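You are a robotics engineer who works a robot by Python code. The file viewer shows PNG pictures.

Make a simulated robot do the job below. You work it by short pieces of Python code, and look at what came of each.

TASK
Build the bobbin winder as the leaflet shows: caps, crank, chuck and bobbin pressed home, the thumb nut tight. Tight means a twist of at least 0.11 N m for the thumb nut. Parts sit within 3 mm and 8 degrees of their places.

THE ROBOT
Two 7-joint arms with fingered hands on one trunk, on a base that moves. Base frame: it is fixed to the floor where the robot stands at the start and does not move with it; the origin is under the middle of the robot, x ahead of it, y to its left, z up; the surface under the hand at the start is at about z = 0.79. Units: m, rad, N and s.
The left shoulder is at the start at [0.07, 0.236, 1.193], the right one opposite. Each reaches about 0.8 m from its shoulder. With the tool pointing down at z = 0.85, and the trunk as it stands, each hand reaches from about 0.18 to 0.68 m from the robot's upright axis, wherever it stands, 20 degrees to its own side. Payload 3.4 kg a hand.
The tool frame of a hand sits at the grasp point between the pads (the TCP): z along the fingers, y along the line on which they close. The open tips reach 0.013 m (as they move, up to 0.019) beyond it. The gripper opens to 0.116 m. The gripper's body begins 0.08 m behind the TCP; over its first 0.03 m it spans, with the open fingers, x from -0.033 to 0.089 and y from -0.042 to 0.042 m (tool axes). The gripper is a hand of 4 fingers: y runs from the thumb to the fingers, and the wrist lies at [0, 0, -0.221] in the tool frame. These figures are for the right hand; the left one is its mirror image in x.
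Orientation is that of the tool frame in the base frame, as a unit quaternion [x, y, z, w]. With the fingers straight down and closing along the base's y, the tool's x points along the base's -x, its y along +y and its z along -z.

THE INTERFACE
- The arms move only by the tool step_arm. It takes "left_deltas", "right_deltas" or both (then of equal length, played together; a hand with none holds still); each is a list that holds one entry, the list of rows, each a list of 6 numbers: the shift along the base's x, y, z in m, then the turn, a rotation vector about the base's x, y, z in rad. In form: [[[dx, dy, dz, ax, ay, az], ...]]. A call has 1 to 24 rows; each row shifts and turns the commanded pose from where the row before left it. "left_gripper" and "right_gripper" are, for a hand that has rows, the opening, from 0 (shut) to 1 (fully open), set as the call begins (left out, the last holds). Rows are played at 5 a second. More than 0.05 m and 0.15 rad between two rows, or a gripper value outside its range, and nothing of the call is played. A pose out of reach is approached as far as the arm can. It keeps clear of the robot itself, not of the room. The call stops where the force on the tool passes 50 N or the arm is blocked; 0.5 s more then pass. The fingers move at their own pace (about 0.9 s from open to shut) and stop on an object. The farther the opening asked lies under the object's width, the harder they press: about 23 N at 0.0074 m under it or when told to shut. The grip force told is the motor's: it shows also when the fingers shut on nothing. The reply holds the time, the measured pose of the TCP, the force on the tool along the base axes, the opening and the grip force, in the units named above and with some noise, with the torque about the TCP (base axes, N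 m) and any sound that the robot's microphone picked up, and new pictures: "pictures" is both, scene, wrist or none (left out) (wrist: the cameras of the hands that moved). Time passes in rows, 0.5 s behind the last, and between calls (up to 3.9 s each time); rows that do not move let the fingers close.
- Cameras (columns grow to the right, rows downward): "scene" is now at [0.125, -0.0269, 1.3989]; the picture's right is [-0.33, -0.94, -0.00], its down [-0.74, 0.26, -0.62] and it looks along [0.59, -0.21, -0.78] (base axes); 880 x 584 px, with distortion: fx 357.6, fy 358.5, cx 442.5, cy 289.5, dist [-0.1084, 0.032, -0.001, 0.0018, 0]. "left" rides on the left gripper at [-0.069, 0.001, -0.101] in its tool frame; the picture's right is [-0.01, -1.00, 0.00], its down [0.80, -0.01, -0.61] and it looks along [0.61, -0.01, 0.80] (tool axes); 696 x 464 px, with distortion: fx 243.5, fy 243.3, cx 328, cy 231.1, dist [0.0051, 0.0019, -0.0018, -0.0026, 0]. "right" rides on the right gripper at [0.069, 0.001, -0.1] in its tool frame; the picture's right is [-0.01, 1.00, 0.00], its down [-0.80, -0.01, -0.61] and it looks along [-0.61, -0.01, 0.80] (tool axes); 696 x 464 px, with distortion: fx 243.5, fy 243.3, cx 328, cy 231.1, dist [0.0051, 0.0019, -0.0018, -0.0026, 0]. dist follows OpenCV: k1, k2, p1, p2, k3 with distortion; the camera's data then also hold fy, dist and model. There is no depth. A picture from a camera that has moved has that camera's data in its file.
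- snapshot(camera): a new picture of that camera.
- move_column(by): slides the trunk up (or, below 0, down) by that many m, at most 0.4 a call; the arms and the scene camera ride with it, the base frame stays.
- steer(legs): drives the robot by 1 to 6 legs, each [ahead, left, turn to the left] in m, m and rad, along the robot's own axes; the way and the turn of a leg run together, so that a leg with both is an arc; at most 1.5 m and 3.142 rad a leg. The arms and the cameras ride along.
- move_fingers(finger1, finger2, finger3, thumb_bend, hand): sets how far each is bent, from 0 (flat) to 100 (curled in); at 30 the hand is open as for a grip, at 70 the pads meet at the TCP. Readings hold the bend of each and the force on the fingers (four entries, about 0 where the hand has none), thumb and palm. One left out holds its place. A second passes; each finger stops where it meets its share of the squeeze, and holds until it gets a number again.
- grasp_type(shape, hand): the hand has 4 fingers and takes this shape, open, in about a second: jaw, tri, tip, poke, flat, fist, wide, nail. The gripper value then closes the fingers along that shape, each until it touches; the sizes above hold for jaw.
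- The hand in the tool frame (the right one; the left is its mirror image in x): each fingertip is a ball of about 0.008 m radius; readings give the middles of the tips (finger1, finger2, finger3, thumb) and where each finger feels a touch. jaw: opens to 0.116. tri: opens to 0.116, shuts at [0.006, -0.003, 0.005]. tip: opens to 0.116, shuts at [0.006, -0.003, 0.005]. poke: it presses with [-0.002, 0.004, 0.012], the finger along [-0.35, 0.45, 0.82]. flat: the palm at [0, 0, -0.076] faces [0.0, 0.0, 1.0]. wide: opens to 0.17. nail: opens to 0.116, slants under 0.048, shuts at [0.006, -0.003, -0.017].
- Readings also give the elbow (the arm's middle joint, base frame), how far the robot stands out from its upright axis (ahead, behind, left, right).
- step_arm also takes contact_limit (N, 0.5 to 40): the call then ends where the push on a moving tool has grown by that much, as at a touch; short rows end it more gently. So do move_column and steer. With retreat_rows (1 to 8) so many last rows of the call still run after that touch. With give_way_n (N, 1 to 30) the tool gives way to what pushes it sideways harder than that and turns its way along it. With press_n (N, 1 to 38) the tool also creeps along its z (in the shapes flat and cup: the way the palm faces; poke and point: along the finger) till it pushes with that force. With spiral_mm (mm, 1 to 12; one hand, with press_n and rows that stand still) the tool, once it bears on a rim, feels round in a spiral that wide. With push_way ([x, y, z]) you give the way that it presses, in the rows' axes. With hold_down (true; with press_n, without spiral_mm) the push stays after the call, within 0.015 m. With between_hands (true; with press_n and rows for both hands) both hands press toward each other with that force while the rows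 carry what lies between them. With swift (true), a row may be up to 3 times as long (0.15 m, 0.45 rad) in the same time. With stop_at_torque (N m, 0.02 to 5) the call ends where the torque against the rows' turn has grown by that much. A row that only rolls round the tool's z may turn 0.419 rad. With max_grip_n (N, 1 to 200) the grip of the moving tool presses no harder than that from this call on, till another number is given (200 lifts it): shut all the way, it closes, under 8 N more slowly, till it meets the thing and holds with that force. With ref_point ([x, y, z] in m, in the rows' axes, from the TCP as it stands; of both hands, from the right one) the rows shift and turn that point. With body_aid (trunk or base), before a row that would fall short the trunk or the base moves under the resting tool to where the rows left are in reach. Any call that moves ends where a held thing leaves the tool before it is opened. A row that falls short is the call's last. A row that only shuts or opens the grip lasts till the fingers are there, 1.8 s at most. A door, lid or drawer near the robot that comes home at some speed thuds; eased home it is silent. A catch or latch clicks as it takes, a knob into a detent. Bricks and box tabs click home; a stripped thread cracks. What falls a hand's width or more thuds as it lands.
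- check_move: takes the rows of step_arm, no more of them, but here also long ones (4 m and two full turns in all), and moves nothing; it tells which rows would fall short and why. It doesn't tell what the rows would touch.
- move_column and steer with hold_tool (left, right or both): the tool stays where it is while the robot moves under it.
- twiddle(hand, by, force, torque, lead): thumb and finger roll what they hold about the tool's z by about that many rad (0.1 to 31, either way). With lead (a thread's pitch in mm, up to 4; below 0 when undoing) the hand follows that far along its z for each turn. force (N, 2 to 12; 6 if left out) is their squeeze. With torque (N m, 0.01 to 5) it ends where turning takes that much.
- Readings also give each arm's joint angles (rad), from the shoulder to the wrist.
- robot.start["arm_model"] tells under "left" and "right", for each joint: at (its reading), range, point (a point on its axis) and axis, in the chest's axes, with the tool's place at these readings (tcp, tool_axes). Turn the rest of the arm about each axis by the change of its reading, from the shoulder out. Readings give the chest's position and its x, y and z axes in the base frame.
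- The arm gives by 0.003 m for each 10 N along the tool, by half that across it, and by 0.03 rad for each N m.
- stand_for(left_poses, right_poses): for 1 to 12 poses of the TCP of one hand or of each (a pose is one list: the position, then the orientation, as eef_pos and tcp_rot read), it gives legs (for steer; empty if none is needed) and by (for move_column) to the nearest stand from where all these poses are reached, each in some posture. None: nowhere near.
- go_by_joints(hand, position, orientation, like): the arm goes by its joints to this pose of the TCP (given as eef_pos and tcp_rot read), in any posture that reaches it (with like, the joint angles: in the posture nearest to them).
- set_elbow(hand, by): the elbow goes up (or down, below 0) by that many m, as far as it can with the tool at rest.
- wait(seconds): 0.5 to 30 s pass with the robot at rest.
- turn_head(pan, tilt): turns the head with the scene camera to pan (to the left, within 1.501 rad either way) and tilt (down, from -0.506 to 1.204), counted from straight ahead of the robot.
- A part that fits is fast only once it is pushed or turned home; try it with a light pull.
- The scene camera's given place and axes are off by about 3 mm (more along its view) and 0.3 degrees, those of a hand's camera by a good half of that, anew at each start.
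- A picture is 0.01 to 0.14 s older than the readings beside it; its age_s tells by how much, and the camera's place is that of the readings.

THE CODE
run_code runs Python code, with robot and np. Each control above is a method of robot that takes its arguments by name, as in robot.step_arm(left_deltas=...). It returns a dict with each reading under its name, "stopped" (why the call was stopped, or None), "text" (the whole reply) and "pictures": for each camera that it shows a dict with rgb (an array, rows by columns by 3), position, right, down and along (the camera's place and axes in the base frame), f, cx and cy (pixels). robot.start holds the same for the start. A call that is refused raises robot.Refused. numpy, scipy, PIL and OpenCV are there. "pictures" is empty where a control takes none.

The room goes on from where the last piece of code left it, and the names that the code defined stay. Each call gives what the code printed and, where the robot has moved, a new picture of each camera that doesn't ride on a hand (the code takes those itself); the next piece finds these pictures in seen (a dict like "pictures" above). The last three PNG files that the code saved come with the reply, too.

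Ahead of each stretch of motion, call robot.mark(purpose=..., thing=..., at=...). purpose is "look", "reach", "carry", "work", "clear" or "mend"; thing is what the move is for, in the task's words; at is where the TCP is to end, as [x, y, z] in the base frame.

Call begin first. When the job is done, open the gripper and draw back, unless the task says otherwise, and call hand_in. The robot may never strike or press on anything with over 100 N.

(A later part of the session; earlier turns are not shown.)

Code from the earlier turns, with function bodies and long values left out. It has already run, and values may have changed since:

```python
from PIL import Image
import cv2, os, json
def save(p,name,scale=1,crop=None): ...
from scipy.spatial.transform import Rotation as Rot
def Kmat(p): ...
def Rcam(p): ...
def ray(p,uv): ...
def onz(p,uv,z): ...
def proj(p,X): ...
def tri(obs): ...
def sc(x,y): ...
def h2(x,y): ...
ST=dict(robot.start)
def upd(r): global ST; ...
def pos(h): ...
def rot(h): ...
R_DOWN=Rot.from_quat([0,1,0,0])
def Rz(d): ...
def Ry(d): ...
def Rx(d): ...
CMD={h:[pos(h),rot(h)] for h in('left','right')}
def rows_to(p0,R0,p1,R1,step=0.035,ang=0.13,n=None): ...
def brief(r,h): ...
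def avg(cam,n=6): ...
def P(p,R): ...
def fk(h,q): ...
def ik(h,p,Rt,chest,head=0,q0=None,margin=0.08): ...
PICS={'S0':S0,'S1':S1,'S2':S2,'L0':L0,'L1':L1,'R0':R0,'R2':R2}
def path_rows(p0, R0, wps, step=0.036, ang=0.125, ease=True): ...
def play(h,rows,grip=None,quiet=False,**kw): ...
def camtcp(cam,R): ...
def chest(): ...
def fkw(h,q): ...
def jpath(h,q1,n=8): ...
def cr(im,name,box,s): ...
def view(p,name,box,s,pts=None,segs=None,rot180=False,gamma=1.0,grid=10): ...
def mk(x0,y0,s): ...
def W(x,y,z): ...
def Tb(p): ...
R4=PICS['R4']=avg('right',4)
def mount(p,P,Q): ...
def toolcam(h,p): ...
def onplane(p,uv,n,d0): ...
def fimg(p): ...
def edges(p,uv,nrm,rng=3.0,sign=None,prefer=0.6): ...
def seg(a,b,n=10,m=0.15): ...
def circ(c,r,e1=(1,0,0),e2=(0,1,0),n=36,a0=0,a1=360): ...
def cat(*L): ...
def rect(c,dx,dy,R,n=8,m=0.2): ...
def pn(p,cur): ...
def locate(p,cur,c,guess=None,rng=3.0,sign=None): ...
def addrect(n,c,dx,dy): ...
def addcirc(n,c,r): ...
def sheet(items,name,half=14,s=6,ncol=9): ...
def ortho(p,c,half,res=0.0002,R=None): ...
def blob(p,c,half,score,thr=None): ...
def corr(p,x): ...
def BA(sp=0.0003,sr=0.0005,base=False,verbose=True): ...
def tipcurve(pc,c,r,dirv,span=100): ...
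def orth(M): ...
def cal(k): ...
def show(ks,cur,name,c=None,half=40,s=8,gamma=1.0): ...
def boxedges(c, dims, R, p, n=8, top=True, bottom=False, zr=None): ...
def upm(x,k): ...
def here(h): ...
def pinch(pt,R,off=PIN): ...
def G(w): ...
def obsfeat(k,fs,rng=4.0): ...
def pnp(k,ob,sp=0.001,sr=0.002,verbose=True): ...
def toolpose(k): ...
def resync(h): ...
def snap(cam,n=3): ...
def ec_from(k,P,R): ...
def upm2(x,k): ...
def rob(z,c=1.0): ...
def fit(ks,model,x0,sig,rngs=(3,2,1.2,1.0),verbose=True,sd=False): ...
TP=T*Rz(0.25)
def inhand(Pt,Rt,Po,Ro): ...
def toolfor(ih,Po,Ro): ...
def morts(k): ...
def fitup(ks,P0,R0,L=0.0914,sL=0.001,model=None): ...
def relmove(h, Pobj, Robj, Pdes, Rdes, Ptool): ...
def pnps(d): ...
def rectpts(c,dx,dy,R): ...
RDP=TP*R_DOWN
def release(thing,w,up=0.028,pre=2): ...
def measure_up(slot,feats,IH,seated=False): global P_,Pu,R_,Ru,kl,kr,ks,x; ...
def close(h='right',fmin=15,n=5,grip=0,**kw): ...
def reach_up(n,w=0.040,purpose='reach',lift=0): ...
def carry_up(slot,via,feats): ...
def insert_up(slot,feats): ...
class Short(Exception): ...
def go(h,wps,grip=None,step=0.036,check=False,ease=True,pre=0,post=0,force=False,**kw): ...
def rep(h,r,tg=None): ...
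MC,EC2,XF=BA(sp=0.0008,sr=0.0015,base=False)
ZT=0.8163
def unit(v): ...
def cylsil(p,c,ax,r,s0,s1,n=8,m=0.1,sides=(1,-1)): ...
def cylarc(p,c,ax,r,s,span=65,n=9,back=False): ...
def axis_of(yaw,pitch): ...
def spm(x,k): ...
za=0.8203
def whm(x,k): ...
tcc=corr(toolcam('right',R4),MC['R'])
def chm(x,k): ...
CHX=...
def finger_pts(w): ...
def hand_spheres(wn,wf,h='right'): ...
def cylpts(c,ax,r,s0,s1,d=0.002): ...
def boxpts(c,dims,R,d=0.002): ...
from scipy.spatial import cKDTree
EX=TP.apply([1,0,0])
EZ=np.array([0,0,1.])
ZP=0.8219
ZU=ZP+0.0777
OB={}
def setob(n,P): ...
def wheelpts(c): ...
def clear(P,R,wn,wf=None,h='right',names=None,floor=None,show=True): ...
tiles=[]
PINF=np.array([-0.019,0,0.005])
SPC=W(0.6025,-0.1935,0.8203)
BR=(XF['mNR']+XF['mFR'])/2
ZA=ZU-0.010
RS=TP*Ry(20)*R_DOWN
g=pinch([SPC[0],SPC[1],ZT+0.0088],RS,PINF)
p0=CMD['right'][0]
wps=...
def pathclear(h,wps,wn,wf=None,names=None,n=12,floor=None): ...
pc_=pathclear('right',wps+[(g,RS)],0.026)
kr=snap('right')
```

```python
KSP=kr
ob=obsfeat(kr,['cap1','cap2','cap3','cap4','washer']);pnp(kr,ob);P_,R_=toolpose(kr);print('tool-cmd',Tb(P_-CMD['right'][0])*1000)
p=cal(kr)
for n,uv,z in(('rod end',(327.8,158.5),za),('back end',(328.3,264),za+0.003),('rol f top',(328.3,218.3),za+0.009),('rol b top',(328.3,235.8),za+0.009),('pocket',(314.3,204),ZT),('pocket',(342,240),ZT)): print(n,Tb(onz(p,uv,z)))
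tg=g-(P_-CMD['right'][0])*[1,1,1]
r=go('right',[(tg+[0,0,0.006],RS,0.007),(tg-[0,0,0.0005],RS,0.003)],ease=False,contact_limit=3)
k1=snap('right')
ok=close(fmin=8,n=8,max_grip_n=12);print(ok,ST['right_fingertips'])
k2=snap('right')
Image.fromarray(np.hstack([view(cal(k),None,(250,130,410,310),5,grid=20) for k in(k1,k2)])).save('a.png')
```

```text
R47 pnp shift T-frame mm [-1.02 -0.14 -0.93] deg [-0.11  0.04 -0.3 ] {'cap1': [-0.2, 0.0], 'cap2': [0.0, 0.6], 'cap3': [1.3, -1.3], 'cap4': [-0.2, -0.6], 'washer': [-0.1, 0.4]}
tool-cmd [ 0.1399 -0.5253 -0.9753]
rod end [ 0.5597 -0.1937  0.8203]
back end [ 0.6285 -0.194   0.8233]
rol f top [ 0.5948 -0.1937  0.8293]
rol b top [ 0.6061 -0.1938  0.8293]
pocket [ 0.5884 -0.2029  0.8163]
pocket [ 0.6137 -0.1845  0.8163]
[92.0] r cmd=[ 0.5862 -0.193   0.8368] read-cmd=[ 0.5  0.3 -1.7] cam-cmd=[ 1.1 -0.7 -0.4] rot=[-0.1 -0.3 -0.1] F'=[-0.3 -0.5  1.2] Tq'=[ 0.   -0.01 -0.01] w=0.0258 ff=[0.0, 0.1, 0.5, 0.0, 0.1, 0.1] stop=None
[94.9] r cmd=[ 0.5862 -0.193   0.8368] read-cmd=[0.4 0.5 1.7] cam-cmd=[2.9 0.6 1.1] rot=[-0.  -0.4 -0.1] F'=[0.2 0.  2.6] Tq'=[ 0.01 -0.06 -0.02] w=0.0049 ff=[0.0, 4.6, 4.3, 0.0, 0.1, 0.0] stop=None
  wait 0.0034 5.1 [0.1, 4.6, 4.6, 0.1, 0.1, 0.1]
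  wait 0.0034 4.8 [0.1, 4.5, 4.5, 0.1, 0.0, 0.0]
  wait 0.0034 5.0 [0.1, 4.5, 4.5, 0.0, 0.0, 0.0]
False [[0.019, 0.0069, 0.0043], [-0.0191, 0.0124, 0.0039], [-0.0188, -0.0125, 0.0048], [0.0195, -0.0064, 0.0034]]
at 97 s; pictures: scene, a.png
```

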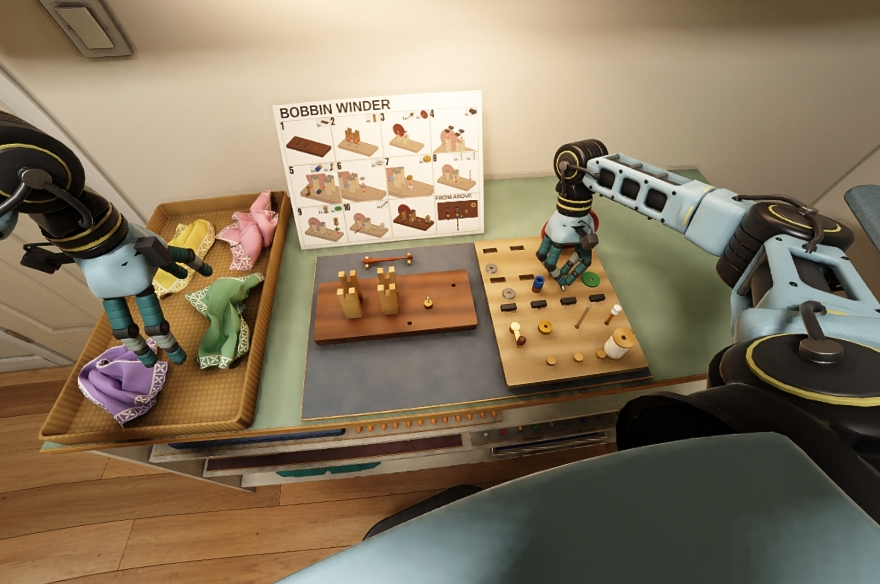

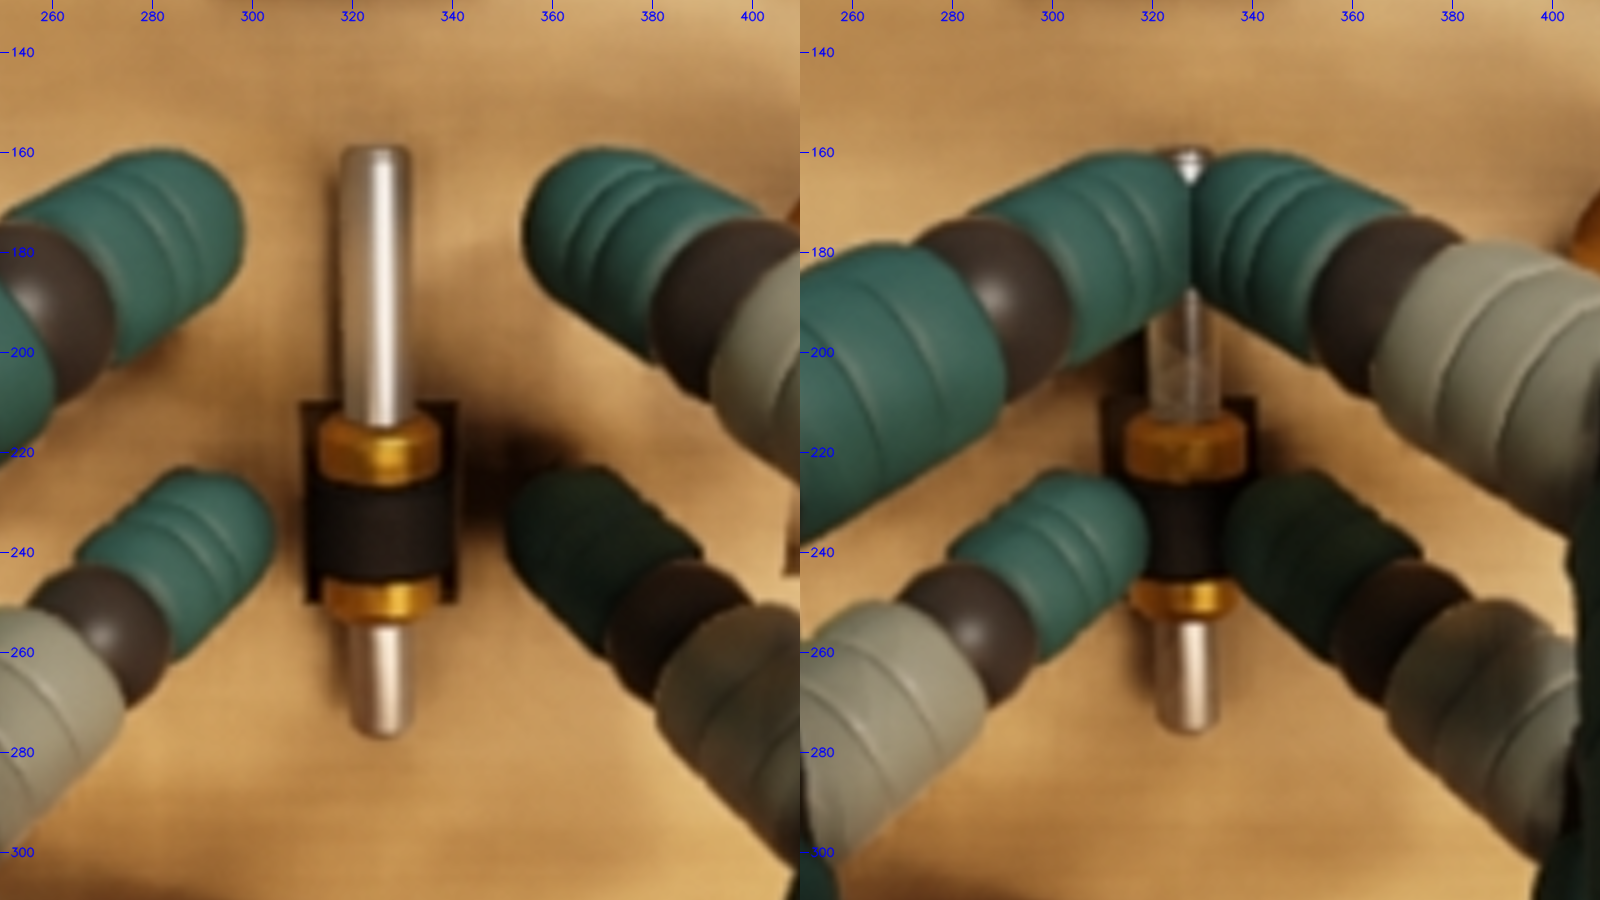

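```python
robot.mark(purpose='mend',thing='spindle',at=CMD['right'][0].tolist())
r=go('right',[],grip=G(0.024),pre=8,press_n=5,push_way=[0,0,-1])
print(r['right_fingertips'])
k1=snap('right')
ob=obsfeat(k1,['cap2','cap3','cap4']);pnp(k1,ob);P_,R_=toolpose(k1);print('far pinch',Tb(P_+R_.apply(PINF)),'read',Tb(pos('right')+rot('right').apply(PINF)))
view(cal(k1),'a.png',(130,60,530,320),3.5,pts=list(XF.values())+[SPC],grid=20)
```

```text
[99.1] r cmd=[ 0.5862 -0.193   0.8368] read-cmd=[-0.   0.9  1. ] cam-cmd=[ 1.5  0.8 -0.8] rot=[ 0.  -0.5 -0.1] F'=[-1.2 -0.4  6.2] Tq'=[-0.06 -0.07 -0.02] w=0.0225 ff=[0.1, 1.7, 4.6, 0.0, 0.1, 0.1] stop=None
[[0.0185, 0.0205, 0.0044], [-0.0186, 0.0198, 0.005], [-0.0191, -0.0213, 0.0054], [0.0186, -0.0202, 0.0044]]
R50 pnp shift T-frame mm [-1.1   0.29  0.22] deg [-0.05  0.04 -0.13] {'cap2': [-0.2, 2.0], 'cap3': [1.7, -0.4], 'cap4': [-0.2, -0.1]}
far pinch [ 0.6027 -0.1922  0.8251] read [ 0.6024 -0.1921  0.8267]
at 99 s; pictures: scene, a.png
```

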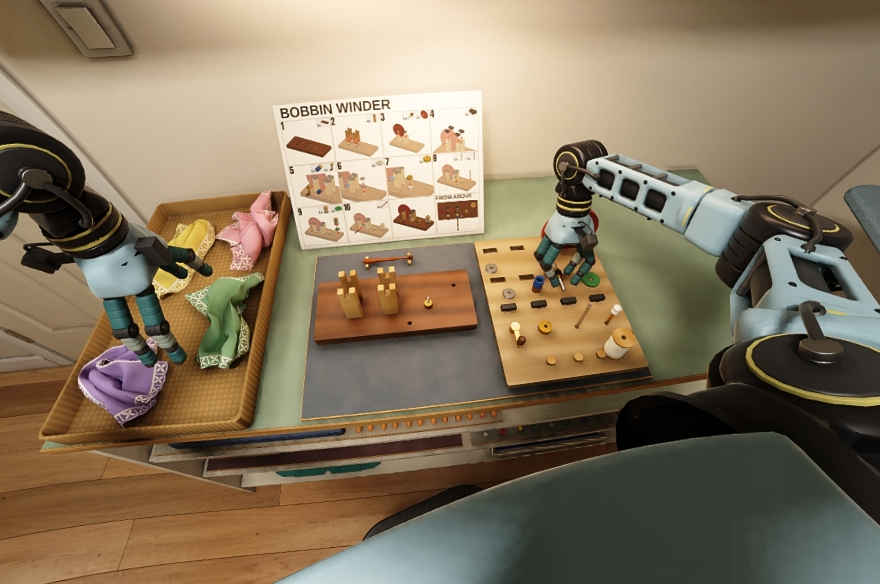

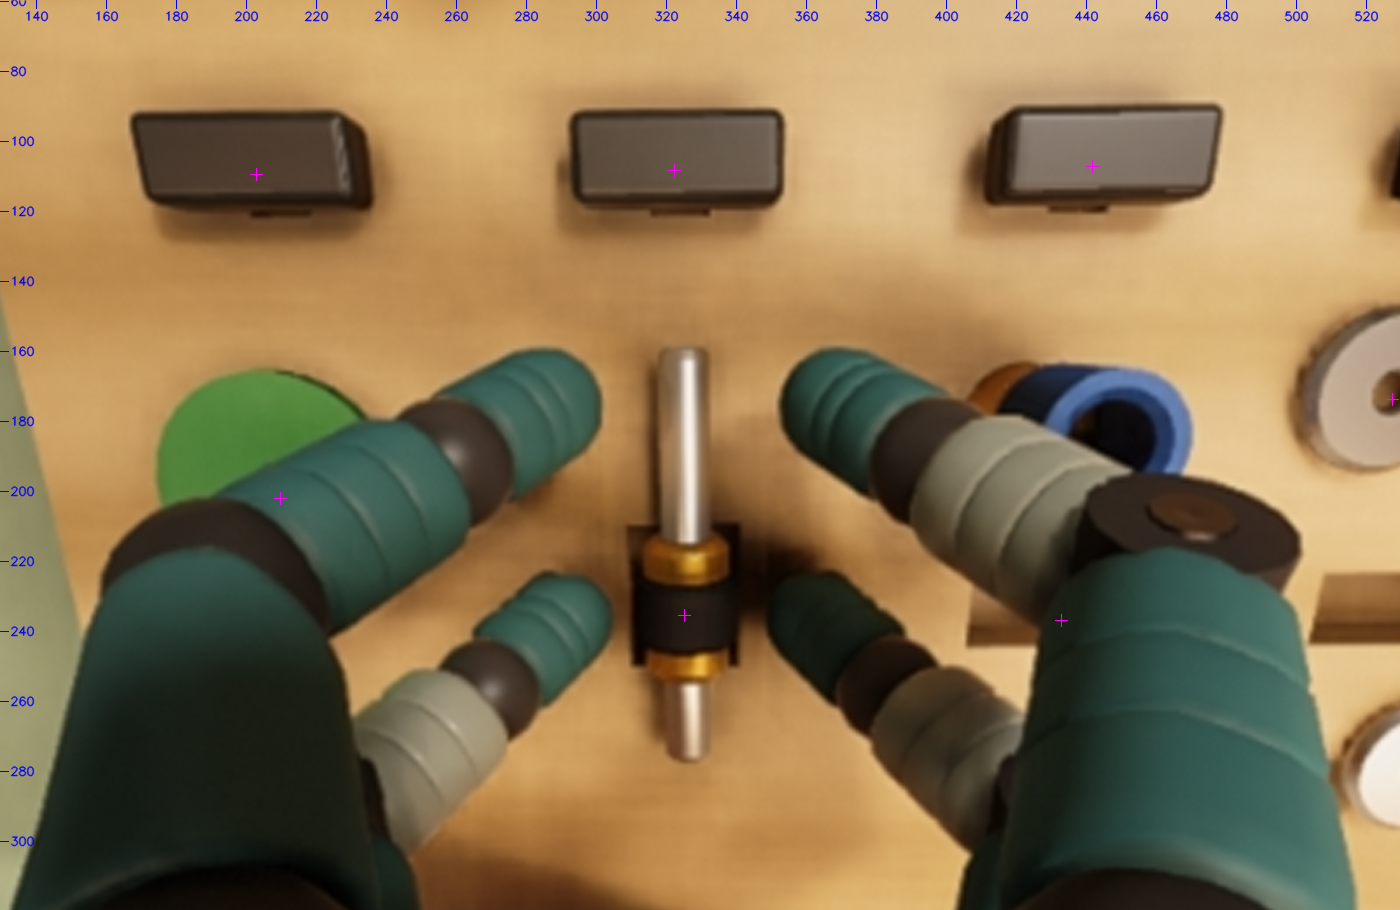

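```python
r=go('right',[],grip=0,pre=10,max_grip_n=12);print(r['right_fingertips'],r['right_gripper_force'])
r=upd(robot.wait(seconds=0.5));print(r['text'])
k2=snap('right')
Image.fromarray(np.hstack([view(cal(k),None,(250,130,410,310),5,grid=20) for k in(k1,k2)])).save('a.png')
```

```text
[102.1] r cmd=[ 0.587  -0.1922  0.8369] read-cmd=[-0.9 -0.2  0.7] cam-cmd=[ 0.6 -0.4 -1.1] rot=[-0.1 -0.  -0. ] F'=[ 0.8 -0.6  6.1] Tq'=[-0.03 -0.07  0.03] w=0.0008 ff=[0.0, 11.3, 12.7, 0.0, 0.1, 0.0] stop=None
[[0.0192, 0.0078, 0.0043], [-0.0194, 0.0109, 0.0036], [-0.0187, -0.0141, 0.0048], [0.0186, -0.0041, 0.0041]] 12.0
clock: 102.6
left_eef_pos: [0.5153, 0.3309, 1.0183]
left_tcp_rot: [-0.648, 0.762, -0.002, -0.001]
left_ft_force: [0.2, 0.5, -0.4]
left_mean force: [0.03, 0.28, -0.09]
left_torque: [-0.01, 0.01, 0.0]
left_gripper_width: 0.1159
left_gripper_force: 0.0
left_shape: jaw
left_bend: [30.0, 30.0, 30.0, 30.0]
left_finger forces: [0.0, 0.0, 0.1, 0.0, 0.1, 0.1]
left_fingertips: [[-0.0183, 0.0659, 0.0048], [0.0187, 0.0664, 0.0053], [0.0191, -0.0664, 0.0044], [-0.0198, -0.0661, 0.0052]]
left_joint angles: [1.529, 0.827, -1.372, 1.796, -1.562, 1.733, 0.668]
left_elbow: [0.2895, 0.5315, 1.1902]
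right_eef_pos: [0.5475, -0.2841, 0.8376]
right_tcp_rot: [0.079, 0.982, 0.012, -0.169]
right_ft_force: [0.7, -0.5, 6.2]
right_mean force: [0.2, -0.27, 5.79]
right_torque: [-0.05, -0.09, -0.01]
right_gripper_width: 0.0008
right_gripper_force: 12.1
right_shape: tip
right_bend: [71.0, 68.0, 66.0, 70.0]
right_finger forces: [0.0, 11.3, 12.7, 0.1, 0.1, 0.1]
right_fingertips: [[0.0192, 0.0078, 0.0043], [-0.0194, 0.0109, 0.0036], [-0.0187, -0.0141, 0.0048], [0.0186, -0.0041, 0.0041]]
right_touch: [-, [-0.0185, 0.0064, 0.006], [-0.0202, -0.0098, 0.0071], -]
right_joint angles: [0.927, 1.117, -1.134, 1.325, -1.646, 1.662, 2.032]
right_elbow: [0.3281, -0.3584, 1.116]
trunk travel left (down, up): [-0.699, 0.241]
robot x, y, heading: [0.0743, 0.0787, 0.135]
stands out: [0.553, 0.263, 0.487, 0.537]
chest position: [0.0773, 0.0789, 1.1912]
chest axes: [[0.9903, 0.1391, -0.0022], [-0.1391, 0.9903, 0.0002], [0.0022, 0.0001, 1.0]]
head pan, tilt: [-0.421, 0.949]
at 103 s; pictures: scene, a.png
```

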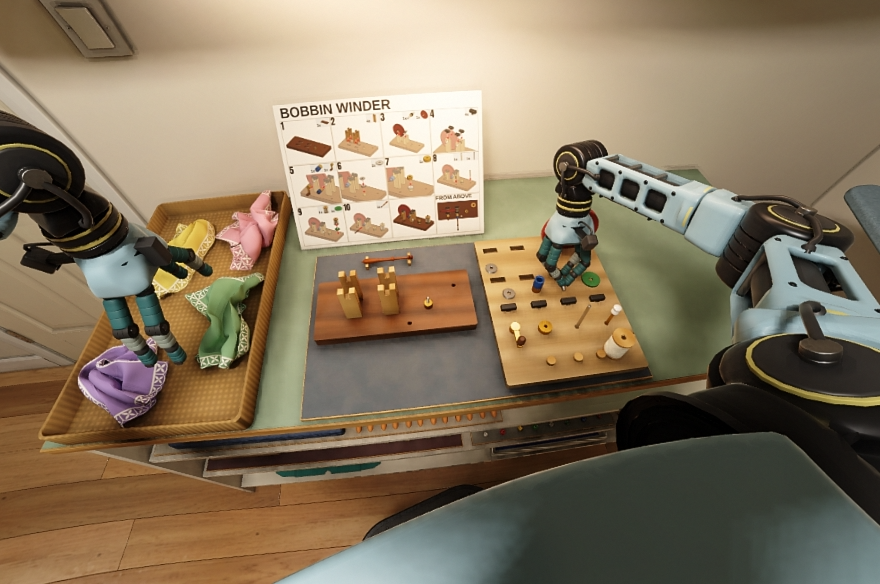

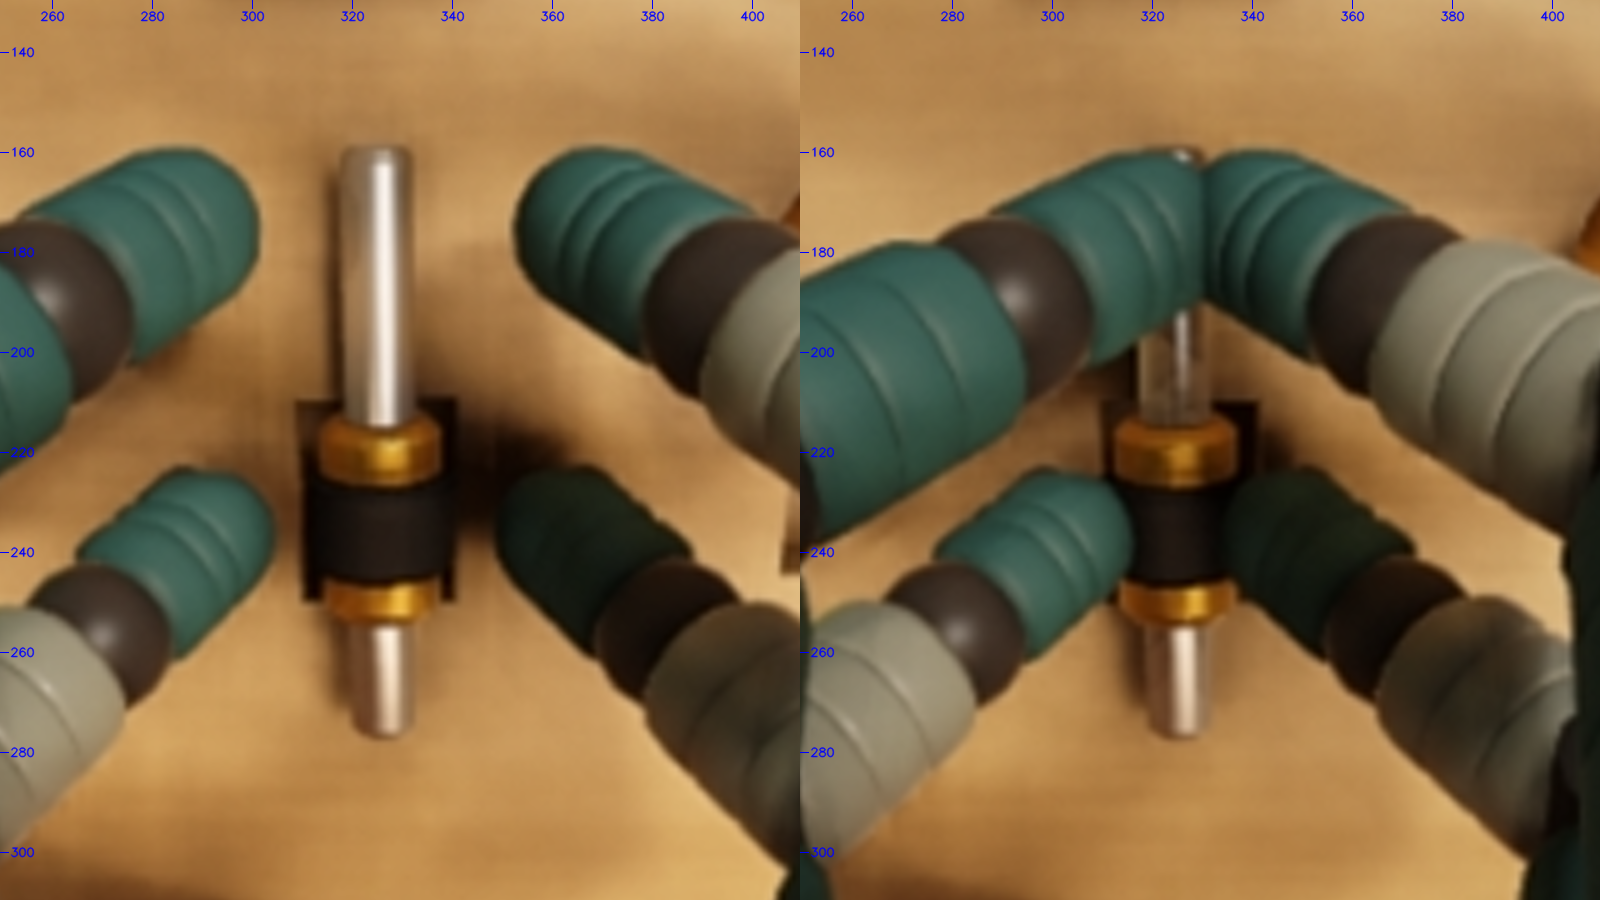

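```python
k0=k2;p0=CMD['right'][0].copy()
robot.mark(purpose='carry',thing='spindle',at=(p0+[0,0,0.025]).tolist())
r=go('right',[(p0+[0,0,0.008],RS,0.003),(p0+[0,0,0.025],RS,0.008)],ease=False);print(r['right_fingertips'],r.get('right_touch'))
k1=snap('right')
r=upd(robot.wait(seconds=1.0));print(r['right_fingertips'],r.get('right_touch'),r['right_finger forces'],r.get('right_mean force'))
k2=snap('right')
Image.fromarray(np.hstack([view(cal(k),None,(275,140,380,300),5,grid=20,gamma=0.7) for k in(k0,k1,k2)])).save('a.png')
```

```text
[104.4] r cmd=[ 0.587  -0.1922  0.8619] read-cmd=[-0.3  0.7 -3.1] cam-cmd=[-0.4  0.8 -3.2] rot=[-0.1  0.  -0.2] F'=[-0.3 -0.2  0.1] Tq'=[-0.01 -0.01  0.  ] w=0.0 ff=[0.0, 0.1, 0.0, 0.0, 0.1, 0.1] stop=None
[[0.0192, 0.0078, 0.0043], [-0.0195, 0.0048, 0.0024], [-0.0187, -0.0071, 0.0021], [0.0186, -0.0041, 0.0041]] None
[[0.0192, 0.0078, 0.0043], [-0.0193, 0.0043, 0.0007], [-0.0187, -0.0071, 0.0021], [0.0186, -0.0041, 0.0041]] None [0.0, 0.0, 0.0, 0.0, 0.0, 0.0] [0.18, -0.12, -0.17]
at 105 s; pictures: scene, a.png
```

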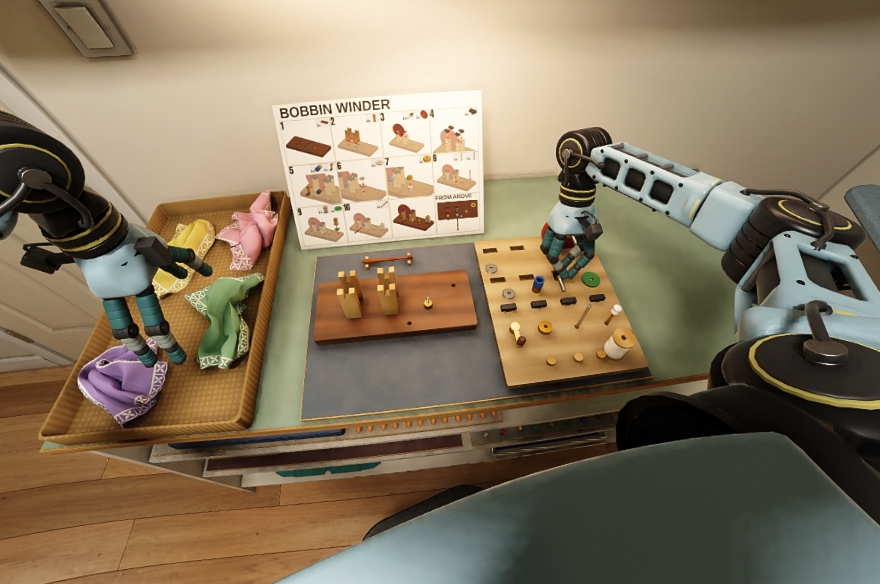

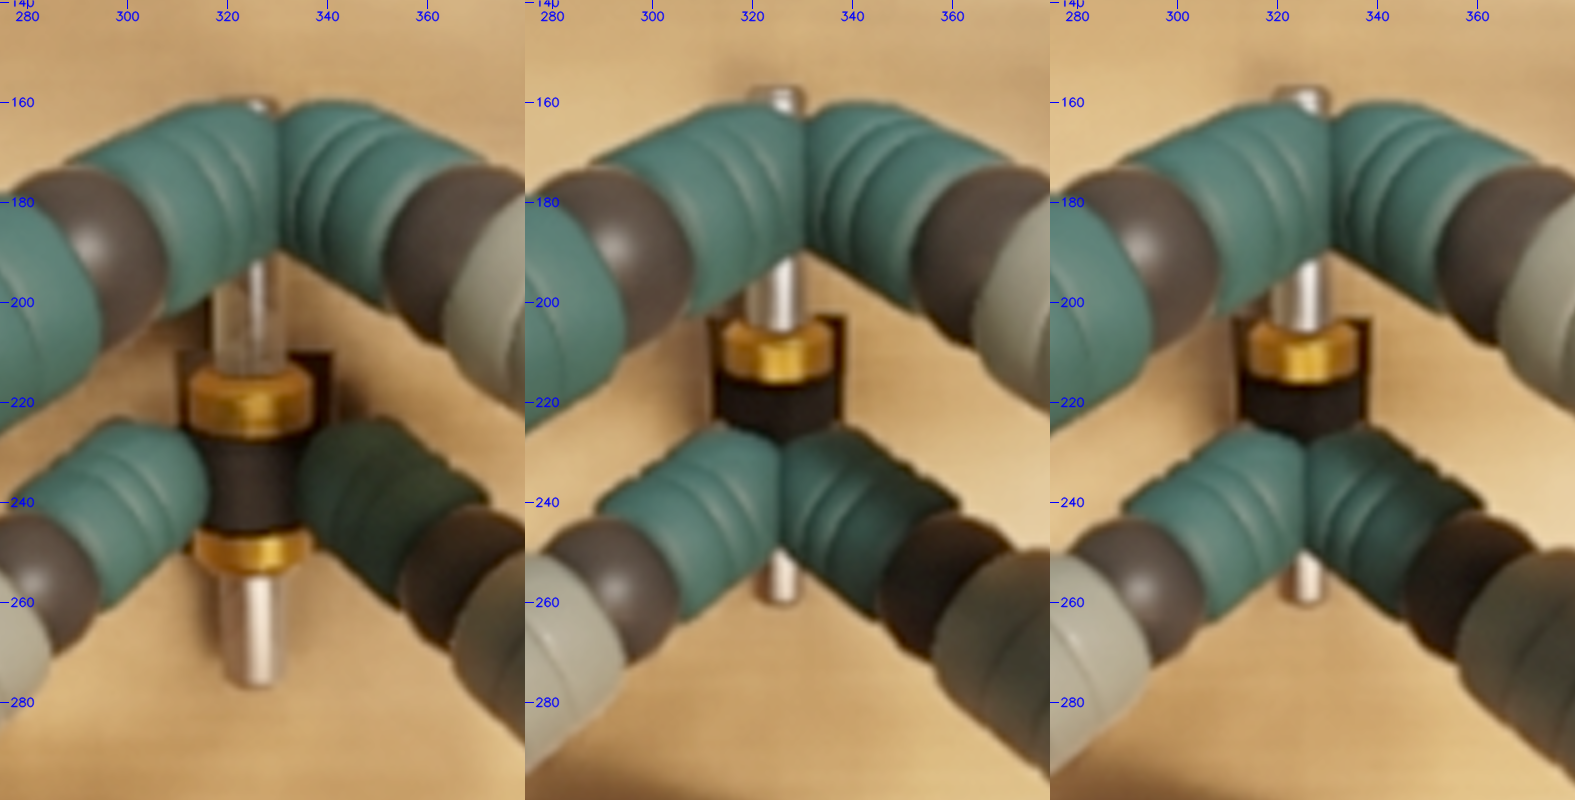

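```python
resync('right')
print([clear(*CMD['right'],w) for w in(0,0.04,0.08,0.116)])
robot.mark(purpose='mend',thing='spindle',at=CMD['right'][0].tolist())
r=upd(robot.grasp_type(shape='nail',hand='right'));print(r['right_fingertips'],r['right_gripper_width'],r['right_bend'],r['stopped'])
r=go('right',[],grip=G(0.028),pre=1);print(r['right_fingertips'],r['right_bend'])
KN=snap('right');KNs=snap('scene')
view(cal(KN),'a.png',(60,100,620,400),2.7,grid=20,gamma=0.7);view(cal(KNs),'b.png',(510,190,630,320),8)
```

```text
[{}, {'chuck': 11.3}, {'chuck': 4.1}, {'chuck': 5.3}]
[[0.0188, 0.0623, 0.006], [-0.0193, 0.0608, 0.0061], [-0.0194, -0.0604, 0.0066], [0.0198, -0.0605, 0.0062]] 0.1141 [33.0, 33.0, 34.0, 31.0] None
[108.6] r cmd=[ 0.5865 -0.1914  0.8587] read-cmd=[ 0.  -0.1 -0. ] cam-cmd=[ 0.  -0.  -0.1] rot=[-0.1 -0.  -0.1] F'=[ 0.2 -0.1  0.1] Tq'=[ 0.02 -0.03  0.04] w=0.0275 ff=[0.0, 0.0, 0.0, 0.0, 0.0, 0.0] stop=None
[[0.0187, 0.0217, -0.0174], [-0.0188, 0.0233, -0.0168], [-0.0187, -0.0224, -0.0183], [0.0186, -0.0219, -0.0168]] [65.0, 64.0, 65.0, 48.0]
at 109 s; pictures: scene, a.png, b.png
```

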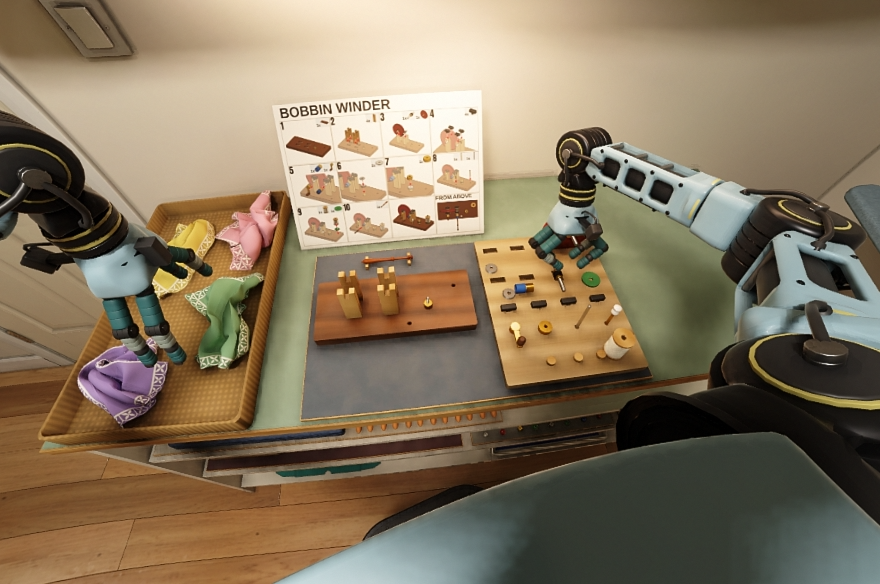

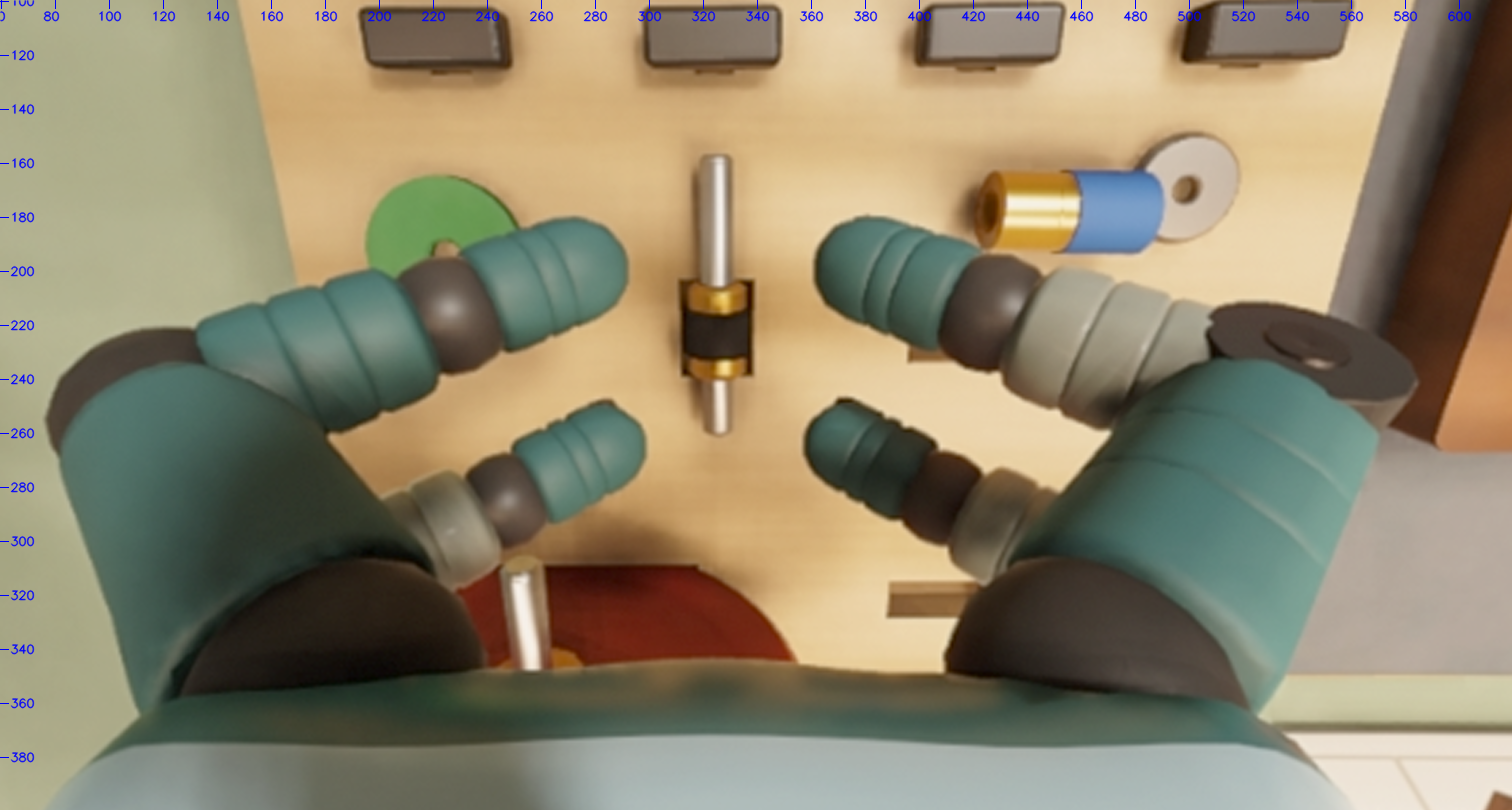

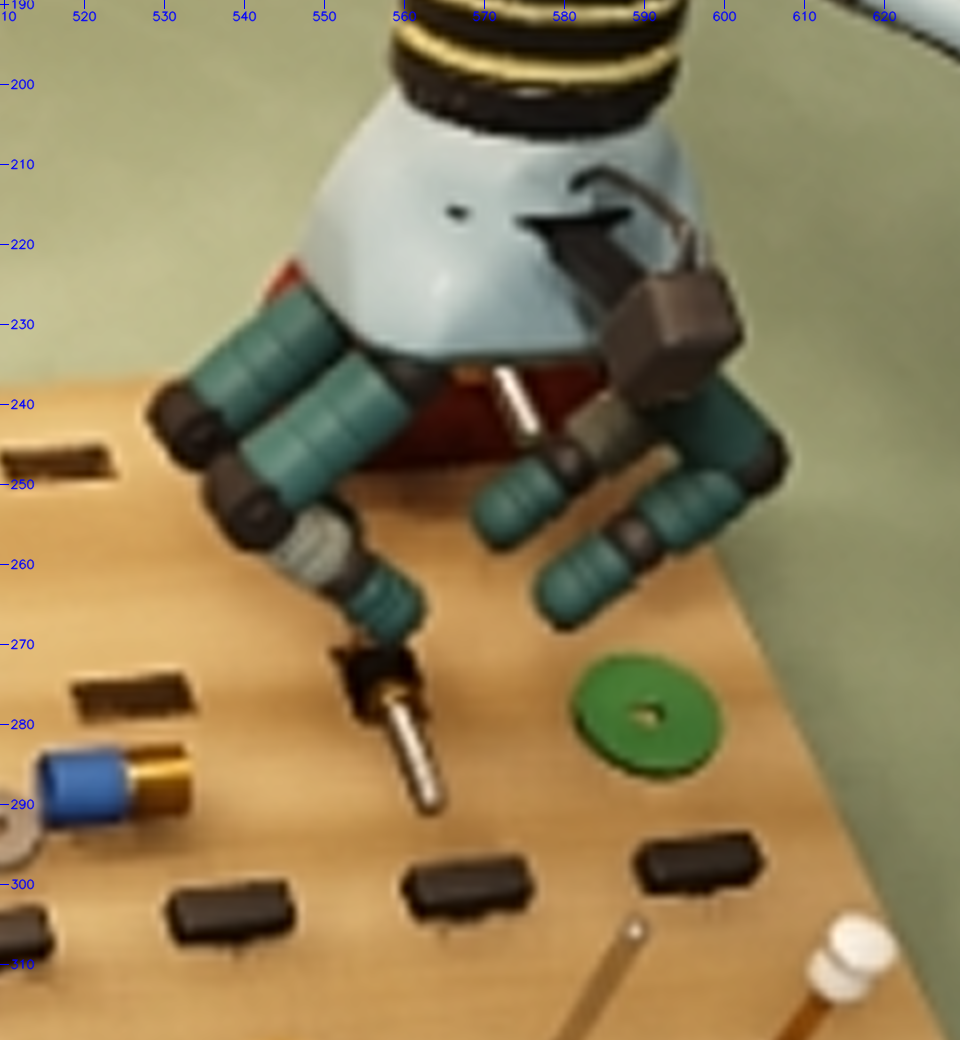

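```python
ob=obsfeat(KN,['cap1','cap2','cap3','cap4']);pnp(KN,ob)
p=cal(KN);zc=ZT+0.0095
for n,uv in(('brass end',(426,178)),('blue end',(486,178)),('side1',(470,162.5)),('side2',(470,193.5))): print(n,Tb(onz(p,uv,zc)))
for n,uv in dict(tip=(383,200),dj=(427,216),mid=(540,232)).items(): print(n,onplane(tcc,uv,[1,0,0],0.019 if n!='mid' else 0.027))
SHAPE={'right':'nail','left':'jaw'}
_fp=finger_pts
def finger_nail(w):
    d=(w-0.028)/2
    return [np.array([w/2+0.008,-0.0172]),np.array([0.0385+d*0.9,-0.0245]),np.array([0.064+d*0.45,-0.044-d*0.3]),np.array([0.032,-0.074])]
def hand_spheres(wn,wf,h='right'):
    S=[];mx=1 if h=='right' else -1
    for sx,w in((1,wn),(-1,wf)):
        J=finger_nail(w) if SHAPE[h]=='nail' else finger_pts(w)
        for sy in(1,-1):
            for a,b,r0,r1,n in((J[0],J[1],0.008,0.0085,5),(J[1],J[2],0.009,0.0105,8),(J[2],J[3],0.011,0.0125,8)):
                for t in np.linspace(0,1,n): q=a+(b-a)*t;S.append([mx*sx*0.019,sy*q[0],q[1],r0+(r1-r0)*t])
    for x_ in np.linspace(-0.02,0.02,4):
        for y_ in np.linspace(-0.029,0.029,5):
            for z_ in(-0.089,-0.105,-0.12): S.append([x_,y_,z_,0.013])
    for z_ in(-0.15,-0.175,-0.2,-0.221): S.append([0,0,z_,0.042])
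    for x_,z_ in((0.071,-0.098),(0.074,-0.112),(0.052,-0.115)): S.append([mx*x_,0,z_,0.019])
    return np.array(S)
S=hand_spheres(0.028,0.028);pc=corr(toolcam('right',PICS[KN]),MC['R']);cur=np.vstack([tipcurve(pc,s[:3],s[3],[0,0,1],180)[0] for s in S[:21:2]])
a=view(pc,None,(320,130,620,370),4,grid=20,gamma=0.6)
for u in proj(pc,cur): cv2.circle(a,(int(4*(u[0]-320)),int(4*(u[1]-130))),1,(255,0,255),-1)
Image.fromarray(a).save('a.png')
A_,B_=onz(p,(426,178),zc),onz(p,(486,178),zc);setob('chuck',cylpts(A_,B_-A_,0.0095,0,np.linalg.norm(B_-A_)))
NPF=np.array([-0.019,0,-0.0172]);NPN=np.array([0.019,0,-0.0172]);SPC=W(0.6018,-0.1936,0.820)
for lean in(0,3,6):
    R=TP*Ry(lean)*R_DOWN;g=pinch([SPC[0],SPC[1],ZT+0.0085],R,NPF)+W(0.001,0,0);pl=pinch([BR[0],BR[1],ZA+0.003],R,NPF)+W(0.001,0,0)
    print(lean,clear(g,R,0.028,floor=ZT),clear(g,R,0.024),clear(pl,R,0.006,0.014),clear(pl,R,0.026))
```

```text
R54 pnp shift T-frame mm [ 0.57 -0.1   0.  ] deg [-0.08 -0.02 -0.09] {'cap1': [-0.2, 0.1], 'cap2': [0.1, 0.3], 'cap3': [1.1, -1.6], 'cap4': [-0.4, 0.1]}
brass end [ 0.5719 -0.1314  0.8258]
blue end [ 0.5722 -0.0948  0.8258]
side1 [ 0.563  -0.1061  0.8258]
side2 [ 0.5816 -0.1029  0.8258]
tip [ 0.019   0.0226 -0.0177]
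dj [ 0.019   0.0365 -0.0293]
mid [ 0.027   0.0589 -0.0494]
0 {'chuck': 3.2, 'floor': 0.5} {'chuck': 3.4} {'mNL': 7.2, 'mNR': 3.9, 'mFL': 6.9, 'mFR': 4.0} {'mNL': 6.0, 'mNR': 5.5, 'mFL': 6.0, 'mFR': 5.4}
3 {'chuck': 4.5, 'floor': 0.5} {'chuck': 4.8} {'mNL': 7.9, 'mNR': 3.8, 'mFL': 6.2, 'mFR': 4.0} {'mNL': 6.6, 'mNR': 5.4, 'mFL': 5.4, 'mFR': 5.4}
6 {'chuck': 5.8, 'floor': 0.5} {'chuck': 6.2} {'mNL': 8.8, 'mNR': 3.5, 'mFL': 5.6, 'mFR': 4.0} {'mNL': 7.3, 'mNR': 5.3, 'mFL': 4.8, 'mFR': 5.4}
at 109 s; pictures: a.png
```

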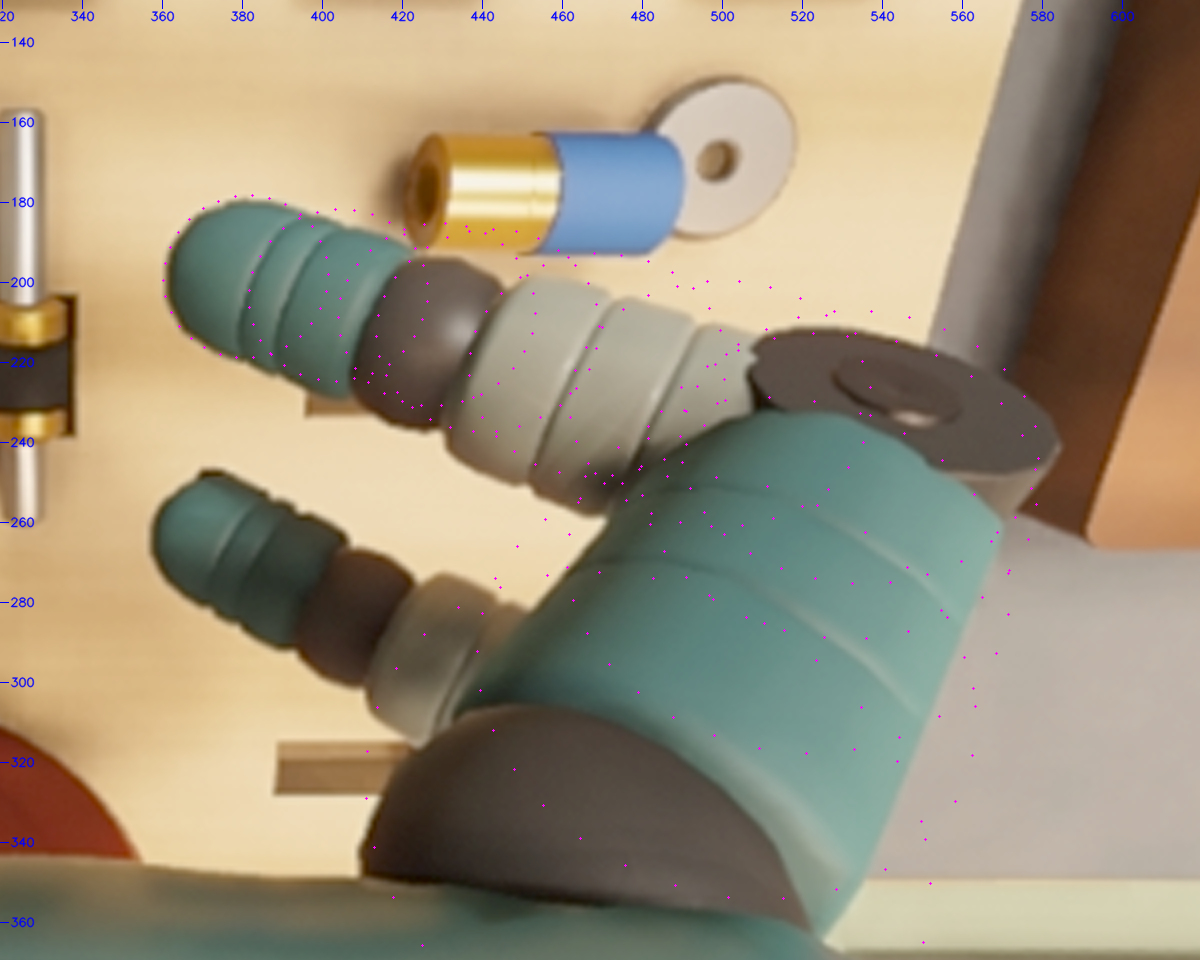

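```python
def finger_nail(w):
    d=(w-0.028)/2
    return [np.array([w/2+0.008,-0.0172]),np.array([0.037+d*0.9,-0.028]),np.array([0.061+d*0.45,-0.048-d*0.3]),np.array([0.032,-0.074])]
P_,R_=toolpose(KN);off=P_-CMD['right'][0];print(Tb(off))
g=pinch([SPC[0],SPC[1],ZT+0.008],RDP,NPF)+W(0.001,0,0)
wps=[(g+[0,0,0.02],RDP,0.012),(g+[0,0,0.004],RDP,0.008)];print(pathclear('right',wps,0.028))
robot.mark(purpose='mend',thing='spindle',at=g.tolist())
r=go('right',wps,ease=False)
k0=snap('right')
ob=obsfeat(k0,['cap2','cap3','cap4']);view(cal(k0),'b.png',(130,60,530,320),3.5,pts=list(XF.values())+[SPC],grid=20)
```

```text
[ 0.0006 -0.0003 -0.    ]
{'chuck': 10.2}
[110.2] r cmd=[ 0.5838 -0.1937  0.8111] read-cmd=[-0.5 -1.9  0.1] cam-cmd=[ 0.6 -1.7  0.3] rot=[ 0.2  0.3 -0.2] F'=[0.2 0.2 0.2] Tq'=[ 0.   -0.02 -0.03] w=0.0275 ff=[0.0, 0.0, 0.0, 0.0, 0.0, 0.0] stop=None
at 110 s; pictures: scene, b.png
```

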